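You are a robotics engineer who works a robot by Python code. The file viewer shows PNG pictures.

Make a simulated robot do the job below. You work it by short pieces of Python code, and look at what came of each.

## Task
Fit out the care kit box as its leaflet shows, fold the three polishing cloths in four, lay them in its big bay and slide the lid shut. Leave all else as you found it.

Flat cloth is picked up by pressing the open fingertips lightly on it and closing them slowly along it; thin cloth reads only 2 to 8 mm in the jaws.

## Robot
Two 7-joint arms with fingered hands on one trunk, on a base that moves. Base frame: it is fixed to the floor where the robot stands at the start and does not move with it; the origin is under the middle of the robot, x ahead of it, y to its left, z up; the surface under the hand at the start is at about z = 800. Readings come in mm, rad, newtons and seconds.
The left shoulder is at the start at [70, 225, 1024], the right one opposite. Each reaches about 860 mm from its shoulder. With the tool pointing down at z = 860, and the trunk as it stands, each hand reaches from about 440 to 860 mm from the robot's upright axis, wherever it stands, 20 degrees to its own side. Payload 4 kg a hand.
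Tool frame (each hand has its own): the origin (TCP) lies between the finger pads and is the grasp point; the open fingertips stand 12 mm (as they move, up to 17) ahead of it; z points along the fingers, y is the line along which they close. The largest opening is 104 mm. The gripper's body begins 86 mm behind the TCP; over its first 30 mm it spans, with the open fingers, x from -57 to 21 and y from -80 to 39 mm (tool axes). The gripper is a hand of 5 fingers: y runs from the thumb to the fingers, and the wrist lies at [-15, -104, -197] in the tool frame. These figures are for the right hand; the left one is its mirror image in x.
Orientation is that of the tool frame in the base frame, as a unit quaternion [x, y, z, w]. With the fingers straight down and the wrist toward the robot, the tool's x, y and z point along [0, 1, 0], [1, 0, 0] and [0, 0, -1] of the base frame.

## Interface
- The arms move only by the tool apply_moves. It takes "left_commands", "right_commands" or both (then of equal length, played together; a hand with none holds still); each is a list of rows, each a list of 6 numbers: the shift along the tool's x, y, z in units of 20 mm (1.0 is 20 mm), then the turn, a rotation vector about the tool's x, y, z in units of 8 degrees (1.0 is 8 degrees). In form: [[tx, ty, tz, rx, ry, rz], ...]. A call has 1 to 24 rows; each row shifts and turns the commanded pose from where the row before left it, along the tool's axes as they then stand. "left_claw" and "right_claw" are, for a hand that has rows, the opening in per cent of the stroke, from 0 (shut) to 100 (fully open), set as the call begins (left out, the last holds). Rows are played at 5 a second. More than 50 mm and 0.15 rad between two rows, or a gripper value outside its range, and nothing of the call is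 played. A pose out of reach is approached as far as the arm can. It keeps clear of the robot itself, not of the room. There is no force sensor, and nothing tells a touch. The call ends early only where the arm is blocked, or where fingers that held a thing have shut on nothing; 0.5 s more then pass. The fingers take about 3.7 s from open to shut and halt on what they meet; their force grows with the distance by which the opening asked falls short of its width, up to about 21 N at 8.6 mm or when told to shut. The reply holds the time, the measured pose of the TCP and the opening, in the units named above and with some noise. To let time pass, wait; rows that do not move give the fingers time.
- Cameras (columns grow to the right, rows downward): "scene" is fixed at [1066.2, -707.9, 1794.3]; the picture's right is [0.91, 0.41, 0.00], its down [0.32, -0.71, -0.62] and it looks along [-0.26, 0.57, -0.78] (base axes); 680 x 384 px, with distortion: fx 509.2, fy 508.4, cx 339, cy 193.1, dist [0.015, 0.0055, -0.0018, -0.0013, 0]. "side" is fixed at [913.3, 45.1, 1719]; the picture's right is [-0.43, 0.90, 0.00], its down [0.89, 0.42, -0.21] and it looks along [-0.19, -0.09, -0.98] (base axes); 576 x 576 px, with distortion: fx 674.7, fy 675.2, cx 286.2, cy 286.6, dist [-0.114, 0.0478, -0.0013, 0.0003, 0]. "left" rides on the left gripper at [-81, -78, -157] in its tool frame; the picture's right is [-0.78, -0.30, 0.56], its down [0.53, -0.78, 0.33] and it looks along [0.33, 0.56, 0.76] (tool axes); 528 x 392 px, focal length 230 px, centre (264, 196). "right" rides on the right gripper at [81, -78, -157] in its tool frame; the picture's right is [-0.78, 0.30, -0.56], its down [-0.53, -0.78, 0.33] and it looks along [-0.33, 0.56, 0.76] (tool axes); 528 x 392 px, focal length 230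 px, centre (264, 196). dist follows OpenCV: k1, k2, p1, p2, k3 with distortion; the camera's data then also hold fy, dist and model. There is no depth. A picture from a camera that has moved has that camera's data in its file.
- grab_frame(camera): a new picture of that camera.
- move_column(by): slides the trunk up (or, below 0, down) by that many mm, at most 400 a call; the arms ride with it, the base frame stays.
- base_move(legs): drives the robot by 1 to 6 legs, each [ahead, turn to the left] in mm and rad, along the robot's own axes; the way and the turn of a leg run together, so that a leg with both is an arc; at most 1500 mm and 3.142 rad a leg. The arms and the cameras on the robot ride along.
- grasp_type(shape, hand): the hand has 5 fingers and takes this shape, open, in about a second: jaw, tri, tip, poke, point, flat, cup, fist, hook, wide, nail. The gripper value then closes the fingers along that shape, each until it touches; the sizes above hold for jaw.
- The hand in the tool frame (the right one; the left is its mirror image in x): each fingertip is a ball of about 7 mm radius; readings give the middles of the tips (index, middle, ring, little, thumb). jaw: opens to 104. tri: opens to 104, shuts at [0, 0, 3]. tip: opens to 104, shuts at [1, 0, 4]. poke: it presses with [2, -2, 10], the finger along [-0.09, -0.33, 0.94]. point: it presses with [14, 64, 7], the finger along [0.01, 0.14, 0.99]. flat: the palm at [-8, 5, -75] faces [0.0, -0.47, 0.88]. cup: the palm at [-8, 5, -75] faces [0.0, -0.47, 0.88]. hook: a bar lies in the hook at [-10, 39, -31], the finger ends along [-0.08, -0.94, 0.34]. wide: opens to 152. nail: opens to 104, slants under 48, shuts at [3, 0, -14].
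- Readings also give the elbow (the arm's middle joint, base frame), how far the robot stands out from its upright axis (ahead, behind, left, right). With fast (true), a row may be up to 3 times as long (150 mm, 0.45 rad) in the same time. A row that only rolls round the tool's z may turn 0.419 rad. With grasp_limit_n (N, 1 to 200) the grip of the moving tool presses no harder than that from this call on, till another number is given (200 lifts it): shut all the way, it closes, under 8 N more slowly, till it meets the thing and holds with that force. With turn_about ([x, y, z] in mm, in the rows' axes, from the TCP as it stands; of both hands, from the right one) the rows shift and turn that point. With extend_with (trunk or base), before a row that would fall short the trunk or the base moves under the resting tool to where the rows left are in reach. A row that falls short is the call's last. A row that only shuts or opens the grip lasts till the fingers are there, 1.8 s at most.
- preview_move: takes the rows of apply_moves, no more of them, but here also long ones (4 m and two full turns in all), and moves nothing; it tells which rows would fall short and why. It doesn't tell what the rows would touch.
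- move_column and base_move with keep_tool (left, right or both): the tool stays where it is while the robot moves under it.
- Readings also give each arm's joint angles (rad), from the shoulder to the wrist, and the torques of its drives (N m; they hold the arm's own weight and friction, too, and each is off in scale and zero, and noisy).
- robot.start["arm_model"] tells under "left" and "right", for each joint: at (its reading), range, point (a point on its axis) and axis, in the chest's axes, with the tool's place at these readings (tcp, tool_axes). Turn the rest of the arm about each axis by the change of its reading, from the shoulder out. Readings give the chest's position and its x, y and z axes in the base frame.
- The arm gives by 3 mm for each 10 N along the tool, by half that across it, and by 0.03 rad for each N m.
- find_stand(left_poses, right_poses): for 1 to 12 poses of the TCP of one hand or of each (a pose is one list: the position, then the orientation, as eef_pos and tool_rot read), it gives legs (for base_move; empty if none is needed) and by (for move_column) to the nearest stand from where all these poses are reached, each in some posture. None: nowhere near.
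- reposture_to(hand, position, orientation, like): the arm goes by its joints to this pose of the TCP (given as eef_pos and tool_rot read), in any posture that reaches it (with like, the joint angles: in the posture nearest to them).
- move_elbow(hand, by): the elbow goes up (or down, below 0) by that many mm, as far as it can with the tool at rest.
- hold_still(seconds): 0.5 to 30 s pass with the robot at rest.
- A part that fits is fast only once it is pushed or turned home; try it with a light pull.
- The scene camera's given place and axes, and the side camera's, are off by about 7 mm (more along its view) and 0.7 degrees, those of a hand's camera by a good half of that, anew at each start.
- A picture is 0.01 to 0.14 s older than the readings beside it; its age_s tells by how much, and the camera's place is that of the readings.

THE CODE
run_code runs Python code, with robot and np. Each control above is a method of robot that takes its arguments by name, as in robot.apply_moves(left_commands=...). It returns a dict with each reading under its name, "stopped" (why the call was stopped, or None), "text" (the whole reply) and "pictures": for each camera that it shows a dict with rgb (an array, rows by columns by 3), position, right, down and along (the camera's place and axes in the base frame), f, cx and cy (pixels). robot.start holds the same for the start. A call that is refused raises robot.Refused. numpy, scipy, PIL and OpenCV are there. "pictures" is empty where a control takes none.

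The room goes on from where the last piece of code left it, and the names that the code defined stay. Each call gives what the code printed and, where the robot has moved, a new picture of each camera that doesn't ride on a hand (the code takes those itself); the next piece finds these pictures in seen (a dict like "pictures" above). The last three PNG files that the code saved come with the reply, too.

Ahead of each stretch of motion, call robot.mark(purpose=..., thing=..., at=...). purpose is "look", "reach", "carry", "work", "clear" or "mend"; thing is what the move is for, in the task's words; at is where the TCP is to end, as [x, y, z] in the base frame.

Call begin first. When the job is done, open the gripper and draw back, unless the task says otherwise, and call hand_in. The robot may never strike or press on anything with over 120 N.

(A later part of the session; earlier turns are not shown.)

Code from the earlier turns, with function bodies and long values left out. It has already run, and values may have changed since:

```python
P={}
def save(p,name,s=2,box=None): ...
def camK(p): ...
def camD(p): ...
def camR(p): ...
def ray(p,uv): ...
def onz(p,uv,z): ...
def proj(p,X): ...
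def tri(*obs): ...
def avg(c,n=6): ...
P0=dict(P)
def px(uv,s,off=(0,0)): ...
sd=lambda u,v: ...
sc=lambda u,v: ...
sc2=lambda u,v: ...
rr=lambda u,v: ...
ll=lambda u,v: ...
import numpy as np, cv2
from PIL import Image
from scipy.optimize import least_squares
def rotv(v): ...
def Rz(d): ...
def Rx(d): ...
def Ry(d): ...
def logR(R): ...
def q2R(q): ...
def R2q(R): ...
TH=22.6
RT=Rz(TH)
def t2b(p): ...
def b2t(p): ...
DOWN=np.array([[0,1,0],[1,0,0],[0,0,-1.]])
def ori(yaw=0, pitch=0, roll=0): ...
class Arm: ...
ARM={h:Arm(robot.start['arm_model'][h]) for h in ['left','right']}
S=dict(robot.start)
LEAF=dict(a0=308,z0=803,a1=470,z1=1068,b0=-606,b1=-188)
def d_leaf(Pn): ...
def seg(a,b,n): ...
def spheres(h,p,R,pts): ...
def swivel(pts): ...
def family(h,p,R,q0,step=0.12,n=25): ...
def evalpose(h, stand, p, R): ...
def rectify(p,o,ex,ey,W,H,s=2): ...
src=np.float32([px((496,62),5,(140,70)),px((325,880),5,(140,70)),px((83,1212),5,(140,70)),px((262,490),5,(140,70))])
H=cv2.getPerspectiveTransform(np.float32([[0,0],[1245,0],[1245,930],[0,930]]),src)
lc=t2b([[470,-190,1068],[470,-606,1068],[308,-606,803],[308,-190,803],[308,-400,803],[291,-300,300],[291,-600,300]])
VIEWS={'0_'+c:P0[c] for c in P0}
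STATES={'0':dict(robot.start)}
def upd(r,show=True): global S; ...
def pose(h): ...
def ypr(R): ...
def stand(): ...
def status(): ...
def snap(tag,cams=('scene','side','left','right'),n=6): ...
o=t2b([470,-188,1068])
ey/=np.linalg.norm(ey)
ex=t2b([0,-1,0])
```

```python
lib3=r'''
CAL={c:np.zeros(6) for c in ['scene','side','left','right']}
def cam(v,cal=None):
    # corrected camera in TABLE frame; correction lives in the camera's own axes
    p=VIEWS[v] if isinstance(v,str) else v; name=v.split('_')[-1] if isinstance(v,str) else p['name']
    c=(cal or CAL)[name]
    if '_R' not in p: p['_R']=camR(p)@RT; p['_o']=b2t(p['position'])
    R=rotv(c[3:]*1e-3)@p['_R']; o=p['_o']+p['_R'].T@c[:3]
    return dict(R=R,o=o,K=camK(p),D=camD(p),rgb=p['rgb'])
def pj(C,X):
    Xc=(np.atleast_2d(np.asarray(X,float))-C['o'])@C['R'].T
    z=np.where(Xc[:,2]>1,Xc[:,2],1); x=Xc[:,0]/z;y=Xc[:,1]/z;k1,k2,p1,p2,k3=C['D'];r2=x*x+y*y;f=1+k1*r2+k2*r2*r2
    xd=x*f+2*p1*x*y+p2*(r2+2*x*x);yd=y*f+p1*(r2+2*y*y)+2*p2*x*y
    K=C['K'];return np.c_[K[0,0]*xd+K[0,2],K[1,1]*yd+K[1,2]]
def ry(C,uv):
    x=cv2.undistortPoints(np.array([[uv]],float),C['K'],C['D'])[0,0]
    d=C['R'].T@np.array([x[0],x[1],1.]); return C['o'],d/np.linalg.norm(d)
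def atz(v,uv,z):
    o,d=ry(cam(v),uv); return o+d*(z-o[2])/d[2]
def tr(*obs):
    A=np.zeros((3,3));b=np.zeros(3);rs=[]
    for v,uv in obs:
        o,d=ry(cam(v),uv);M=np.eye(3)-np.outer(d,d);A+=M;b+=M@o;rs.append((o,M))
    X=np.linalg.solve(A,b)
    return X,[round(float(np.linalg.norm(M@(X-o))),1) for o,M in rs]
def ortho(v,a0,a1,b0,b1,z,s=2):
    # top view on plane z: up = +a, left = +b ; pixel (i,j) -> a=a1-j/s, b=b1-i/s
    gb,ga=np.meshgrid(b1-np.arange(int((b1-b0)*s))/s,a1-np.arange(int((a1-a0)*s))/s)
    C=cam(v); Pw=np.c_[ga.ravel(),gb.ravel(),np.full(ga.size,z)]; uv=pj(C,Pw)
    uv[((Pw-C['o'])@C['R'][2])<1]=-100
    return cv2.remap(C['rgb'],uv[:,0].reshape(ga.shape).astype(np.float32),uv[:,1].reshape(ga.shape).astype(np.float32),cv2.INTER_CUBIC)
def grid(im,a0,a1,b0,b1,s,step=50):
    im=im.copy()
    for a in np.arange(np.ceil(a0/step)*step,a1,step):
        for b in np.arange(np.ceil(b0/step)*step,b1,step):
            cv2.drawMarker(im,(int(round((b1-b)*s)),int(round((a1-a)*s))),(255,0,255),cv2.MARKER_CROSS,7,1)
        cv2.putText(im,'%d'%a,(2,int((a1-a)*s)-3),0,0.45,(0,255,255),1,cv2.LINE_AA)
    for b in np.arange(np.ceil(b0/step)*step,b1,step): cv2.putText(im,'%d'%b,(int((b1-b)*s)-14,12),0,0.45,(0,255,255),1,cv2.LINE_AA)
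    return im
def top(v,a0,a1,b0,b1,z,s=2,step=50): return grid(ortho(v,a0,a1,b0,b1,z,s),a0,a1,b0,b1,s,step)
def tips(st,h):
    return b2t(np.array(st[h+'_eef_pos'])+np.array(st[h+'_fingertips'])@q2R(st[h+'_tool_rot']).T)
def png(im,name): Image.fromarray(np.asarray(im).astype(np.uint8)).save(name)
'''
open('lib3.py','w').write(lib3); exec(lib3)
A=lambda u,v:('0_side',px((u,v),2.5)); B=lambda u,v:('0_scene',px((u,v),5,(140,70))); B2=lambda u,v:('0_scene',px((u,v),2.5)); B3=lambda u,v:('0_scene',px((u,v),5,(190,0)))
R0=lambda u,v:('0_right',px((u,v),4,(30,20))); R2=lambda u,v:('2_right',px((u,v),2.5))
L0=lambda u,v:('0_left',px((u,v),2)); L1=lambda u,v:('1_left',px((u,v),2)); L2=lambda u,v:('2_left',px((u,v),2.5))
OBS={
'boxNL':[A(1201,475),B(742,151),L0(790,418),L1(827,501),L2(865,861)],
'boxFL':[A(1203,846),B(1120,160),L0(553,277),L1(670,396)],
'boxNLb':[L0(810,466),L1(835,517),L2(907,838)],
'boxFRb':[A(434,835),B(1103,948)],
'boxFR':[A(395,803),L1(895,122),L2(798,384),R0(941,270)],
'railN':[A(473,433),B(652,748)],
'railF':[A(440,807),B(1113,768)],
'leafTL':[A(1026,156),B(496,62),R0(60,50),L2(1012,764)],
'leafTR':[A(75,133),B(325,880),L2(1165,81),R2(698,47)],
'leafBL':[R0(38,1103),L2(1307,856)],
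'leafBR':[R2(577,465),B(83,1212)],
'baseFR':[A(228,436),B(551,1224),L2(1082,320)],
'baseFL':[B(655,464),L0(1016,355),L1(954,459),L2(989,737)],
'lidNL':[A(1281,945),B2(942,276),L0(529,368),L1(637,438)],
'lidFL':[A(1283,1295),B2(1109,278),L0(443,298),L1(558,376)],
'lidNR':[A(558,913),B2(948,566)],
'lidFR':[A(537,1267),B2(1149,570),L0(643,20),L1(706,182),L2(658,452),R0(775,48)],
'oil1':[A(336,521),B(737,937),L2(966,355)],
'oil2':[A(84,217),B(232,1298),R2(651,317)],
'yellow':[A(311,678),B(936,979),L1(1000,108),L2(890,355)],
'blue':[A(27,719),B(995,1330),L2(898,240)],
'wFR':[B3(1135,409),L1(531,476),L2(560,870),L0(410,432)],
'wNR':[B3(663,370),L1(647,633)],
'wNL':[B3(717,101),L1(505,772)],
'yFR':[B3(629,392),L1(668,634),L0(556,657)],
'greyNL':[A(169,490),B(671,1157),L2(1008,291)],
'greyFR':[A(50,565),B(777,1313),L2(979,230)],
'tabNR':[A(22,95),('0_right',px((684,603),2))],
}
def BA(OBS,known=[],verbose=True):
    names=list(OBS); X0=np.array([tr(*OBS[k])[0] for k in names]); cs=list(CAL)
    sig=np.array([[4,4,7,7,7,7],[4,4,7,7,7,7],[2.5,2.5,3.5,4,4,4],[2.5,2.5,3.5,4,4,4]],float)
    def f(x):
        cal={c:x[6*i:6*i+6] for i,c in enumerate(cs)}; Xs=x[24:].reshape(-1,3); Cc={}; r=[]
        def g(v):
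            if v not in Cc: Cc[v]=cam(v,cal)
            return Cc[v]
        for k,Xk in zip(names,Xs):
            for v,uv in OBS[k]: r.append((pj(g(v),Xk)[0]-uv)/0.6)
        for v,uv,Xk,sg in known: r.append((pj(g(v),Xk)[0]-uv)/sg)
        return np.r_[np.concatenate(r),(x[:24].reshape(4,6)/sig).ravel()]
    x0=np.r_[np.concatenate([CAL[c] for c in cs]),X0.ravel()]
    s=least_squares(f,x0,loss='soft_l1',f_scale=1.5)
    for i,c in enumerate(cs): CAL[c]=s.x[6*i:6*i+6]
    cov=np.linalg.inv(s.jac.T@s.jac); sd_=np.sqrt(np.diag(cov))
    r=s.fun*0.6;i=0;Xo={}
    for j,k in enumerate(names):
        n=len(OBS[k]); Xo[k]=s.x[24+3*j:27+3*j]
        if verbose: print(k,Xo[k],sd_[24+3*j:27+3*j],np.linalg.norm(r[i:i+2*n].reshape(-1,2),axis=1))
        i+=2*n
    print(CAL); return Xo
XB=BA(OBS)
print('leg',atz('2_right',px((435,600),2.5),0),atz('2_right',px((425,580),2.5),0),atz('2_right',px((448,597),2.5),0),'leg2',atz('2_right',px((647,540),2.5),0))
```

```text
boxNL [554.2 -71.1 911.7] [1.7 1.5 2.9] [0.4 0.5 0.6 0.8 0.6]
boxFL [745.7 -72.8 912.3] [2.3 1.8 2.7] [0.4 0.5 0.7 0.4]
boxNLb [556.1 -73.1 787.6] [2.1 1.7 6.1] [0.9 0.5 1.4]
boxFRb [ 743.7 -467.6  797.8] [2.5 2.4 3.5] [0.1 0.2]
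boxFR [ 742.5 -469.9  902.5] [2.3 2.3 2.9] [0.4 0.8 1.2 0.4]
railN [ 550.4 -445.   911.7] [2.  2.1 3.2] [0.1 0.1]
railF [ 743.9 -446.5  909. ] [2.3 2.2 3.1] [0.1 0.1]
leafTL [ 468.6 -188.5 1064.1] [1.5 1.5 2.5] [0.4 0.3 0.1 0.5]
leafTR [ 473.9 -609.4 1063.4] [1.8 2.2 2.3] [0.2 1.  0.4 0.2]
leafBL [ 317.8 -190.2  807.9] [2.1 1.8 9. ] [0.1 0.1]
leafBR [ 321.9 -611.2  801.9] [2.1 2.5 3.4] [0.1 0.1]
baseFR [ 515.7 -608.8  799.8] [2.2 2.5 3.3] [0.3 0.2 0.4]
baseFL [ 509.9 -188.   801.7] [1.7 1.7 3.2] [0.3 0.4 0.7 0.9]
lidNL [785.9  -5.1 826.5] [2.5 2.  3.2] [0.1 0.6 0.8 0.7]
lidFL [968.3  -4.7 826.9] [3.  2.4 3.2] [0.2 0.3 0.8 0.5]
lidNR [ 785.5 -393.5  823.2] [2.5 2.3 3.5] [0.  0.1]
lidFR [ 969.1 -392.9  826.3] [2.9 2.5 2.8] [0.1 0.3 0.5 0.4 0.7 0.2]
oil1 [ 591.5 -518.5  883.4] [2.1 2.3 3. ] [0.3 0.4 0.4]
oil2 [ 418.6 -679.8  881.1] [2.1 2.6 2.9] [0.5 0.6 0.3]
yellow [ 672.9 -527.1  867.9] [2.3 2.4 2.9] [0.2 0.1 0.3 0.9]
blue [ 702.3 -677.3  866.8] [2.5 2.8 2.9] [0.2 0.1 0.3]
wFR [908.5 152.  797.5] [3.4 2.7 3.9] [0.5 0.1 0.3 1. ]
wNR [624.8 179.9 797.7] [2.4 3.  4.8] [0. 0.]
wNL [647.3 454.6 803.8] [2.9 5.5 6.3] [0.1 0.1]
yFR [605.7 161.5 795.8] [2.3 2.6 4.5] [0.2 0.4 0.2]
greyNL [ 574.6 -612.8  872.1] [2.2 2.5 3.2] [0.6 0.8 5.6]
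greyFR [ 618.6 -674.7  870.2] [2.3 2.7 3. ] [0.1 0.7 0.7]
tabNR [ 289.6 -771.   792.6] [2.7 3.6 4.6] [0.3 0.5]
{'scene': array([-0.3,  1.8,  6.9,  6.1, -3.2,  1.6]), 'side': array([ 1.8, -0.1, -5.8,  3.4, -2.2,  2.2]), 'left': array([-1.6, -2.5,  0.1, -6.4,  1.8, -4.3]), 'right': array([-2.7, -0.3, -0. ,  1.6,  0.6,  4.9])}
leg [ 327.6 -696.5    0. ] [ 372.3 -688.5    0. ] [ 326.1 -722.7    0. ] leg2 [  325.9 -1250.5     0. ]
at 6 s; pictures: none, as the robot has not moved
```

```python
LEAF.update(a0=318,z0=800,a1=472,z1=1066,b0=-612,b1=-188)
print('swivel now',swivel(ARM['right'].fk(S['right_joint angles'])[2]))
poses={'redpick':([855,-526,840],ori(90)),'g2pick':([835,-624,840],ori(90)),'redplace':([648,-356,840],ori(0)),'g1place':([622,-325,840],ori(90)),'g2place':([622,-387,840],ori(90)),
'dye':([935,-700,872],ori(30,0)),'oil2':([419,-680,873],ori(75)),'near1':([610,-294,866],ori(35,0,15)),'near2':([610,-356,866],ori(45,0,15)),'greypick':([596,-644,862],ori(90,-15)),'near3':([610,-418,868],ori(0,-15))}
print(ori(35,0,15)[:,2])
for st in [(130,-400,45,1290),(150,-400,45,1290),(150,-380,35,1290),(130,-420,55,1290),(150,-400,30,1290)]:
    print(st)
    for k,(p,R) in poses.items():
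        d,res=evalpose('right',st,p,R)
        print('  ',k,int(d),' '.join('%d:%d'%(x[0],x[1]) for x in res[::2] if 40<x[0]<130), [np.round(x[3],1).tolist() for x in res if x[0]>85][:1])
```

```text
swivel now -92.48771712713203
[-0.1  0.2 -1. ]
(130, -400, 45, 1290)
   redpick 600 54:32 74:59 90:82 103:100 114:114 124:125 [[0.3, 1.2, -0.5, 0.8, 2.1, -1.1, -1.6]]
   g2pick 611 46:29 67:55 87:78 103:97 116:111 126:121 [[-0.0, 1.2, -0.1, 0.7, 2.0, -1.3, -1.8]]
   redplace 353 43:-44 61:-13 75:18 86:22 95:25 104:28 114:30 126:30 [[0.4, 1.1, -1.1, 2.1, 0.2, -1.5, 1.9]]
   g1place 399 40:-35 60:-3 78:40 92:66 100:66 106:66 112:66 117:66 123:66 127:66 [[-0.0, 1.1, -0.5, 1.9, 1.2, -0.6, -0.4]]
   g2place 391 53:-16 74:15 93:57 106:66 113:66 116:66 119:66 121:66 124:66 128:66 [[-0.5, 1.2, -0.1, 2.0, 1.3, -0.6, -0.6]]
   dye 614 47:48 68:71 88:93 104:111 117:123 126:130 [[-0.1, 1.2, 0.0, 0.7, 1.9, -0.8, -0.9]]
   oil2 358  []
   near1 341 56:-33 72:7 85:31 94:31 100:31 106:31 113:31 121:31 [[0.0, 1.1, -0.7, 2.1, 0.3, -0.8, 1.4]]
   near2 342 58:-35 76:-2 92:33 103:34 110:34 113:34 116:34 118:34 120:34 124:34 [[-0.5, 1.1, -0.1, 2.1, 0.6, -0.7, 0.7]]
   greypick 390 89:57 108:57 125:57 [[2.0, 2.5, -2.3, 2.0, 1.4, -1.1, -1.2]]
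   near3 311 55:-42 74:11 89:36 98:41 103:43 106:43 110:43 114:43 121:43 [[-0.2, 1.2, -0.5, 2.3, 0.5, -1.4, 1.7]]
(150, -400, 45, 1290)
   redpick 583 45:19 66:48 84:79 99:103 110:118 119:128 126:136 [[0.1, 1.2, -0.4, 1.0, 2.1, -1.1, -1.6]]
   g2pick 594  []
   redplace 342 42:-35 59:-1 74:21 85:25 94:28 103:30 113:30 126:30 [[0.4, 1.1, -1.2, 2.1, 0.2, -1.5, 1.9]]
   g1place 384 50:-12 69:27 85:66 96:66 103:66 109:66 114:66 119:66 124:66 128:66 [[-0.1, 1.1, -0.5, 2.0, 1.1, -0.6, -0.3]]
   g2place 376 49:-19 70:13 90:56 105:66 112:66 116:66 119:66 121:66 123:66 126:66 [[-0.5, 1.1, -0.1, 2.0, 1.2, -0.6, -0.5]]
   dye 598  []
   oil2 355  []
   near1 329 45:-39 63:-6 78:31 89:31 96:31 103:31 109:31 116:31 [[0.1, 1.2, -0.9, 2.2, 0.2, -0.9, 1.5]]
   near2 328 40:-52 59:-30 77:5 92:34 103:34 110:34 114:34 116:34 119:34 121:34 125:34 [[-0.6, 1.1, -0.1, 2.2, 0.5, -0.7, 0.8]]
   greypick 376 89:57 108:57 126:57 [[2.0, 2.5, -2.3, 2.0, 1.4, -1.1, -1.2]]
   near3 297 45:-49 64:-9 82:34 93:41 100:43 104:43 108:43 112:43 117:43 [[-0.2, 1.2, -0.5, 2.3, 0.5, -1.4, 1.7]]
(150, -380, 35, 1290)
   redpick 600 58:40 75:63 90:84 103:102 115:117 127:129 [[0.6, 1.1, -0.9, 0.8, 2.1, -1.1, -1.6]]
   g2pick 607 53:40 72:64 88:85 102:101 114:114 125:123 [[0.4, 1.1, -0.6, 0.8, 2.1, -1.2, -1.8]]
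   redplace 361 52:-20 67:10 79:21 90:25 102:28 115:30 [[0.7, 1.0, -1.5, 2.1, 0.2, -1.5, 1.9]]
   g1place 404 54:-5 71:28 84:60 94:66 102:66 111:66 119:66 124:66 128:66 [[0.5, 1.1, -1.1, 1.9, 1.2, -0.6, -0.3]]
   g2place 394 51:-11 70:16 86:48 96:66 103:66 109:66 115:66 122:66 128:66 [[-0.0, 1.1, -0.5, 1.9, 1.3, -0.7, -0.6]]
   dye 610 40:42 61:66 79:88 94:106 106:119 116:127 125:133 [[0.3, 1.2, -0.5, 0.7, 1.9, -0.7, -0.8]]
   oil2 348  [[1.4, 2.5, -2.5, 2.1, 2.2, -0.6, -1.9]]
   near1 347 42:-44 59:-19 73:16 84:31 93:31 101:31 111:31 122:31 [[0.6, 1.1, -1.3, 2.1, 0.2, -0.8, 1.5]]
   near2 345 45:-46 63:-20 79:11 90:34 98:34 103:34 108:34 114:34 120:34 [[-0.1, 1.1, -0.6, 2.1, 0.6, -0.7, 0.8]]
   greypick 385 73:57 92:57 110:57 123:57 [[2.1, 2.2, -2.5, 2.0, 1.4, -1.1, -1.1]]
   near3 316 56:-30 72:12 83:34 92:39 99:43 106:43 114:43 [[0.4, 1.2, -1.1, 2.2, 0.5, -1.4, 1.7]]
(130, -420, 55, 1290)
   redpick 590  []
   g2pick 604 41:17 63:45 []
   redplace 338 47:-41 66:0 81:21 93:25 100:28 106:30 112:30 120:30 [[-0.1, 1.2, -0.7, 2.2, 0.1, -1.5, 1.9]]
   g1place 384 45:-35 65:3 86:57 102:66 112:66 116:66 118:66 121:66 123:66 125:66 128:66 [[-0.5, 1.1, 0.0, 2.0, 1.1, -0.7, -0.4]]
   g2place 379 129:66 [[1.6, 1.6, -2.5, 2.0, 1.1, -0.1, -0.1]]
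   dye 609 43:39 66:64 87:91 [[2.5, 2.0, -2.5, 0.8, 1.9, -0.8, -0.9]]
   oil2 369  []
   near1 326 43:-56 62:-25 80:25 94:31 104:31 109:31 113:31 116:31 119:31 124:31 [[-0.5, 1.1, -0.2, 2.2, 0.2, -0.8, 1.4]]
   near2 329 128:34 [[1.4, 1.6, -2.4, 2.2, -0.2, -0.5, 2.0]]
   greypick 388 108:57 127:57 [[1.7, 2.5, -2.3, 2.0, 1.6, -0.9, -1.3]]
   near3 296 51:-55 71:-1 92:36 111:43 117:43 118:43 118:43 119:43 119:43 119:43 119:43 [[-0.8, 1.1, 0.1, 2.3, 0.5, -1.3, 1.7]]
(150, -400, 30, 1290)
   redpick 606 55:43 72:65 88:85 102:102 116:117 [[0.8, 0.9, -1.1, 0.8, 2.1, -1.1, -1.6]]
   g2pick 608 41:37 60:60 77:81 92:99 106:113 118:123 [[0.6, 1.0, -0.8, 0.8, 2.0, -1.2, -1.7]]
   redplace 385 49:-16 64:10 78:21 91:25 105:28 121:30 [[1.0, 0.8, -1.8, 2.0, 0.3, -1.5, 2.0]]
   g1place 423 48:-1 65:26 79:56 90:66 102:66 113:66 121:66 126:66 129:66 [[0.7, 1.0, -1.3, 1.8, 1.2, -0.6, -0.3]]
   g2place 409 45:-4 63:19 78:45 89:65 98:66 107:66 117:66 125:66 129:66 [[0.5, 1.1, -1.1, 1.9, 1.3, -0.6, -0.5]]
   dye 609 55:70 73:93 89:111 101:123 113:131 123:139 [[0.7, 1.1, -0.8, 0.8, 1.9, -0.7, -0.7]]
   oil2 325 123:56 [[1.6, 2.5, -2.5, 2.2, 1.8, -0.6, -1.6]]
   near1 369 52:-17 66:10 79:31 90:31 101:31 114:31 127:31 [[0.9, 0.9, -1.6, 2.0, 0.3, -0.8, 1.6]]
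   near2 361 56:-16 71:8 82:31 91:34 99:34 107:34 116:34 125:34 [[0.5, 1.1, -1.2, 2.1, 0.5, -0.7, 1.0]]
   greypick 381 112:57 120:57 124:57 128:57 [[1.8, 1.8, -2.5, 2.0, 1.6, -0.7, -1.0]]
   near3 338 55:-19 69:16 81:35 91:41 101:43 112:43 [[0.8, 1.0, -1.4, 2.2, 0.6, -1.4, 1.7]]
at 6 s; pictures: none, as the robot has not moved
```

```python
def wrap(d): return (d+180)%360-180
def legs_to(a,b,hd,back=False):
    s=stand(); d=np.array([a,b])-s[:2]; L=np.linalg.norm(d); br=np.degrees(np.arctan2(d[1],d[0]))
    if back: br+=180; L=-L
    return [[0,float(np.radians(wrap(br-s[2])))],[float(L),0],[0,float(np.radians(wrap(hd-br)))]]
lg=legs_to(155,-400,30); print(lg)
robot.mark(purpose='reach',thing='red divider',at=t2b([653,-330,1060]).tolist())
r=upd(robot.base_move(legs=lg))
snap('3')
save(P['right'],'right.png',2.5)
save(P['left'],'left.png',2.5)
```

```text
[[0, -0.4177651604063862], [429.2930680644977, 0], [0, 1.7276609909705674]]
t 14.2 stand [ 144.4 -376.9   27.4 1290.6]
  left [ 507.    88.8 1266.5] [27.5  0.   0. ] w 103.7 jaw elb [ 169.6  178.5 1307. ] q [1.6, 0.94, -1.04, 1.91, 1.25, -1.7, 0.85]
  right [ 644.9 -331.3 1060.5] [27.4 -0.   0.1] w 103.7 jaw elb [ 601.6 -698.9 1284. ] q [1.54, 1.03, -1.67, 2.32, 0.84, -1.34, 1.4]
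at 14 s; pictures: scene, side, right.png, left.png
```

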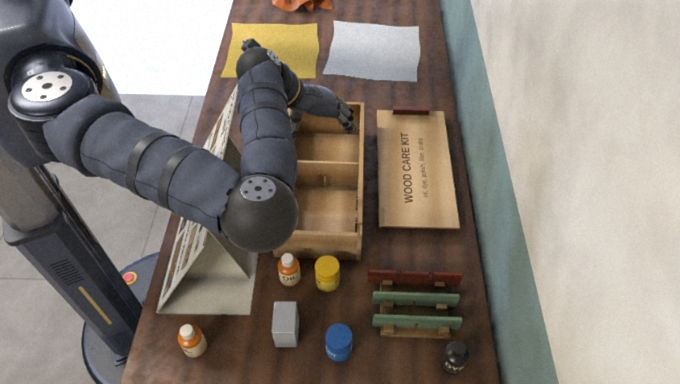

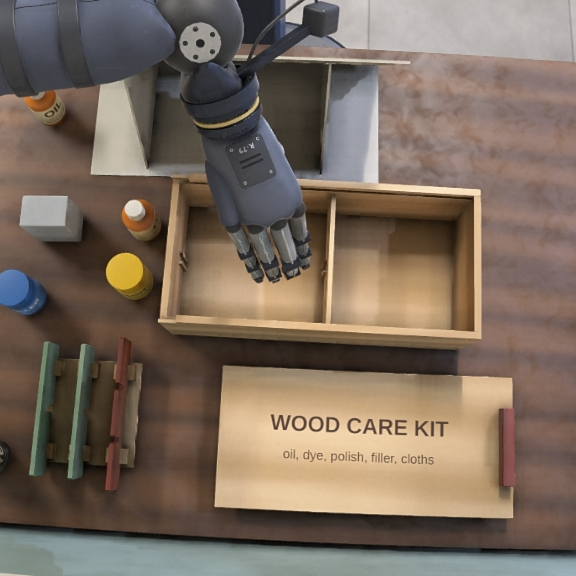

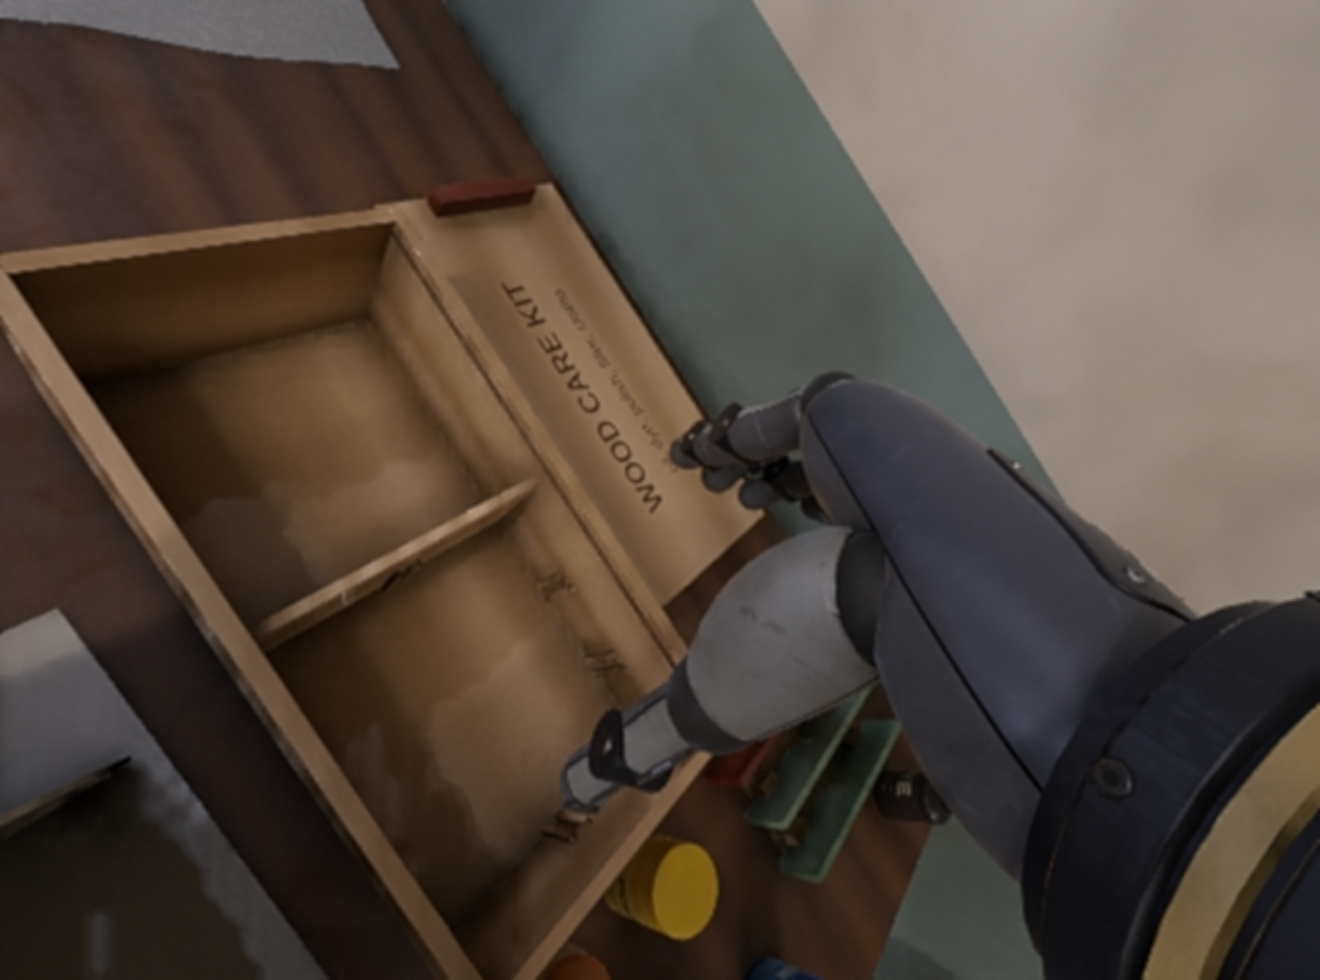

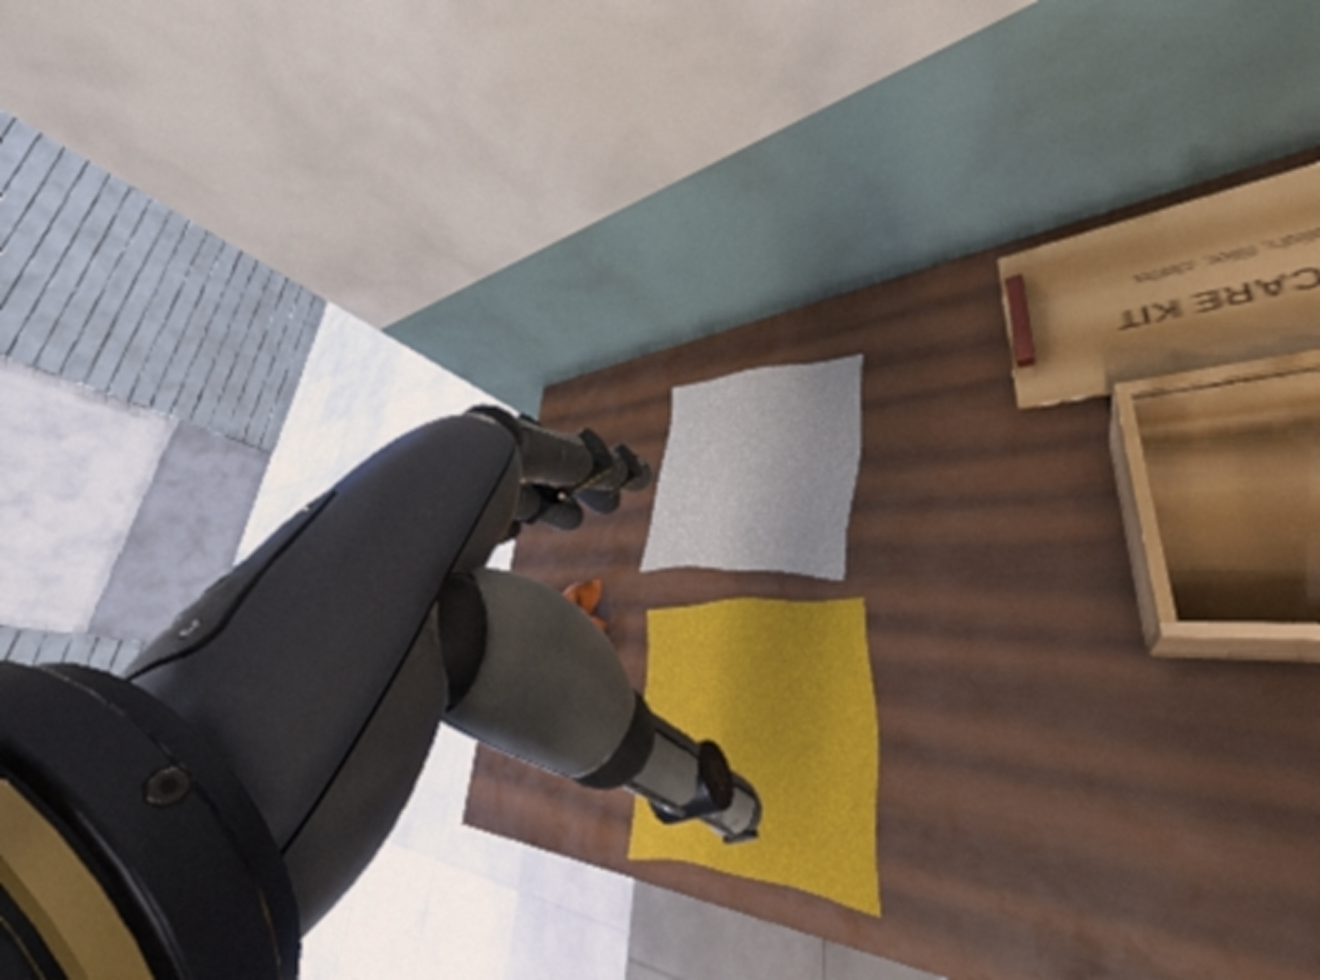

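```python
R3=lambda u,v:('3_right',px((u,v),2.5)); L3=lambda u,v:('3_left',px((u,v),2.5))
OBS['greyNL']=OBS['greyNL'][:2]
OBS['boxNL']+= [L3(1150,653)]
OBS['boxFL']+= [L3(1114,383),R3(386,206)]
OBS['lidNL']+= [L3(1019,408)]
OBS['lidFL']+= [L3(998,259),R3(552,182)]
OBS['lidFR']+= [R3(764,513)]
OBS['baseFL']+= [R3(58,609)]
OBS['yellow']+= [R3(685,890)]
OBS['wFR']+= [L3(863,354),R3(398,69)]
OBS['wNR']+= [L3(843,580)]
OBS['wNL']+= [L3(640,571)]
OBS['yFR']+= [L3(864,598)]
OBS['wFL']= [B3(1144,130),L3(672,388)]
OBS['yNR']= [B3(153,386),L3(881,916)]
OBS['yNL']= [B3(209,114),L3(628,859)]
XB=BA(OBS)
print('table corners',atz('3_left',px((464,824),2.5),798),atz('3_left',px((543,386),2.5),798))
def crop(v,box,s,gain=1):
    im=VIEWS[v]['rgb'][box[1]:box[3],box[0]:box[2]].astype(float)*gain
    return cv2.resize(np.clip(im,0,255).astype(np.uint8),None,fx=s,fy=s,interpolation=cv2.INTER_CUBIC)
png(crop('1_side',(0,325,160,505),8),'a.png')
png(crop('1_scene',(355,255,480,384),10),'b.png')
png(np.vstack([crop('1_left',(368,0,498,80),10,1.3),crop('2_left',(270,85,400,165),10,1.3)]),'c.png')
```

```text
boxNL [552.1 -72.4 912. ] [0.8 0.9 2.6] [0.1 0.4 0.3 1.4 0.7 8.7]
boxFL [743.3 -74.4 913. ] [1.2 1.  2.4] [0.5 0.5 0.9 0.4 1.  4.9]
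boxNLb [554.5 -75.  788.1] [1.3 1.  5.7] [0.9 0.5 1.6]
boxFRb [ 740.7 -469.1  798.8] [1.5 1.6 3.3] [0.1 0.2]
boxFR [ 739.8 -471.   904.2] [1.5 1.6 2.7] [0.5 0.9 1.  0.4]
railN [ 547.9 -446.1  912.8] [1.3 1.3 3. ] [0.1 0.1]
railF [ 741.1 -447.9  909.8] [1.4 1.5 3. ] [0.1 0.1]
leafTL [ 466.9 -190.1 1065.3] [0.7 0.8 2.3] [0.2 0.3 0.1 0.6]
leafTR [ 471.5 -609.8 1064.5] [1.3 1.5 2.2] [0.  0.9 0.5 0.2]
leafBL [ 316.  -191.7  807.4] [1.2 1.  6.7] [0. 0.]
leafBR [ 319.4 -611.8  803.8] [1.6 1.8 3.1] [0.1 0.1]
baseFR [ 512.9 -609.6  801.4] [1.5 1.7 3. ] [0.3 0.3 0.4]
baseFL [ 508.4 -189.7  802. ] [0.8 1.  2.6] [0.2 0.4 0.9 1.1 0.2]
lidNL [783.5  -7.5 827. ] [1.4 1.3 2.9] [0.1 0.5 0.9 0.9 0.7]
lidFL [965.7  -7.9 827.9] [1.8 1.6 2.8] [0.3 0.3 1.  0.4 0.2 0.6]
lidNR [ 782.5 -395.1  824.1] [1.5 1.5 3.3] [0.1 0.1]
lidFR [ 965.9 -394.8  827.2] [1.8 1.7 2.5] [0.1 0.5 0.4 0.2 0.7 0.4 0.2]
oil1 [ 588.7 -519.6  884.5] [1.3 1.4 2.8] [0.2 0.3 0.4]
oil2 [ 416.  -680.3  882.8] [1.5 1.8 2.6] [0.5 0.7 0.3]
yellow [ 669.9 -528.4  868.7] [1.4 1.5 2.6] [0.2 0.2 0.6 0.8 0.3]
blue [ 699.1 -678.4  868. ] [1.7 1.9 2.8] [0.2 0.1 0.4]
wFR [906.8 148.4 797.6] [2.  1.9 3.1] [0.7 0.3 0.5 0.9 0.8 0.2]
wNR [623.5 176.4 799.4] [1.4 2.  4.2] [0.  0.1 0.2]
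wNL [646.3 451.5 804.4] [2.  4.5 5.6] [0.1 0.2 0.4]
yFR [603.9 157.3 798.2] [1.3 1.9 4. ] [0.2 0.5 0.6 1.1]
greyNL [ 571.3 -614.3  874.2] [1.6 1.7 3. ] [0.3 0.5]
greyFR [ 615.5 -675.7  871.5] [1.6 1.8 2.8] [0.1 0.7 0.6]
tabNR [ 288.  -770.4  796.7] [2.4 2.9 3.9] [0.3 0.6]
wFL [930.1 431.2 801.8] [3.1 4.8 5. ] [0. 0.]
yNR [320.5 146.9 802.3] [1.6 2.1 4.7] [0.2 0.1]
yNL [308.3 428.4 801.2] [2.5 6.2 7.2] [0. 0.]
{'scene': array([-2.9,  1.3,  7.2,  7.1, -3.2, -0.7]), 'side': array([ 1.1, -1.4, -4.8,  1.7, -1.3,  0.4]), 'left': array([ 0.4, -2.7, -0.4, -8.1,  1.1, -4.6]), 'right': array([-0.8,  0.7, -0.7,  2.4, -0.1,  6.3])}
table corners [292.3 723.9 798. ] [1012.7  730.7  798. ]
at 14 s; pictures: a.png, b.png, c.png
```

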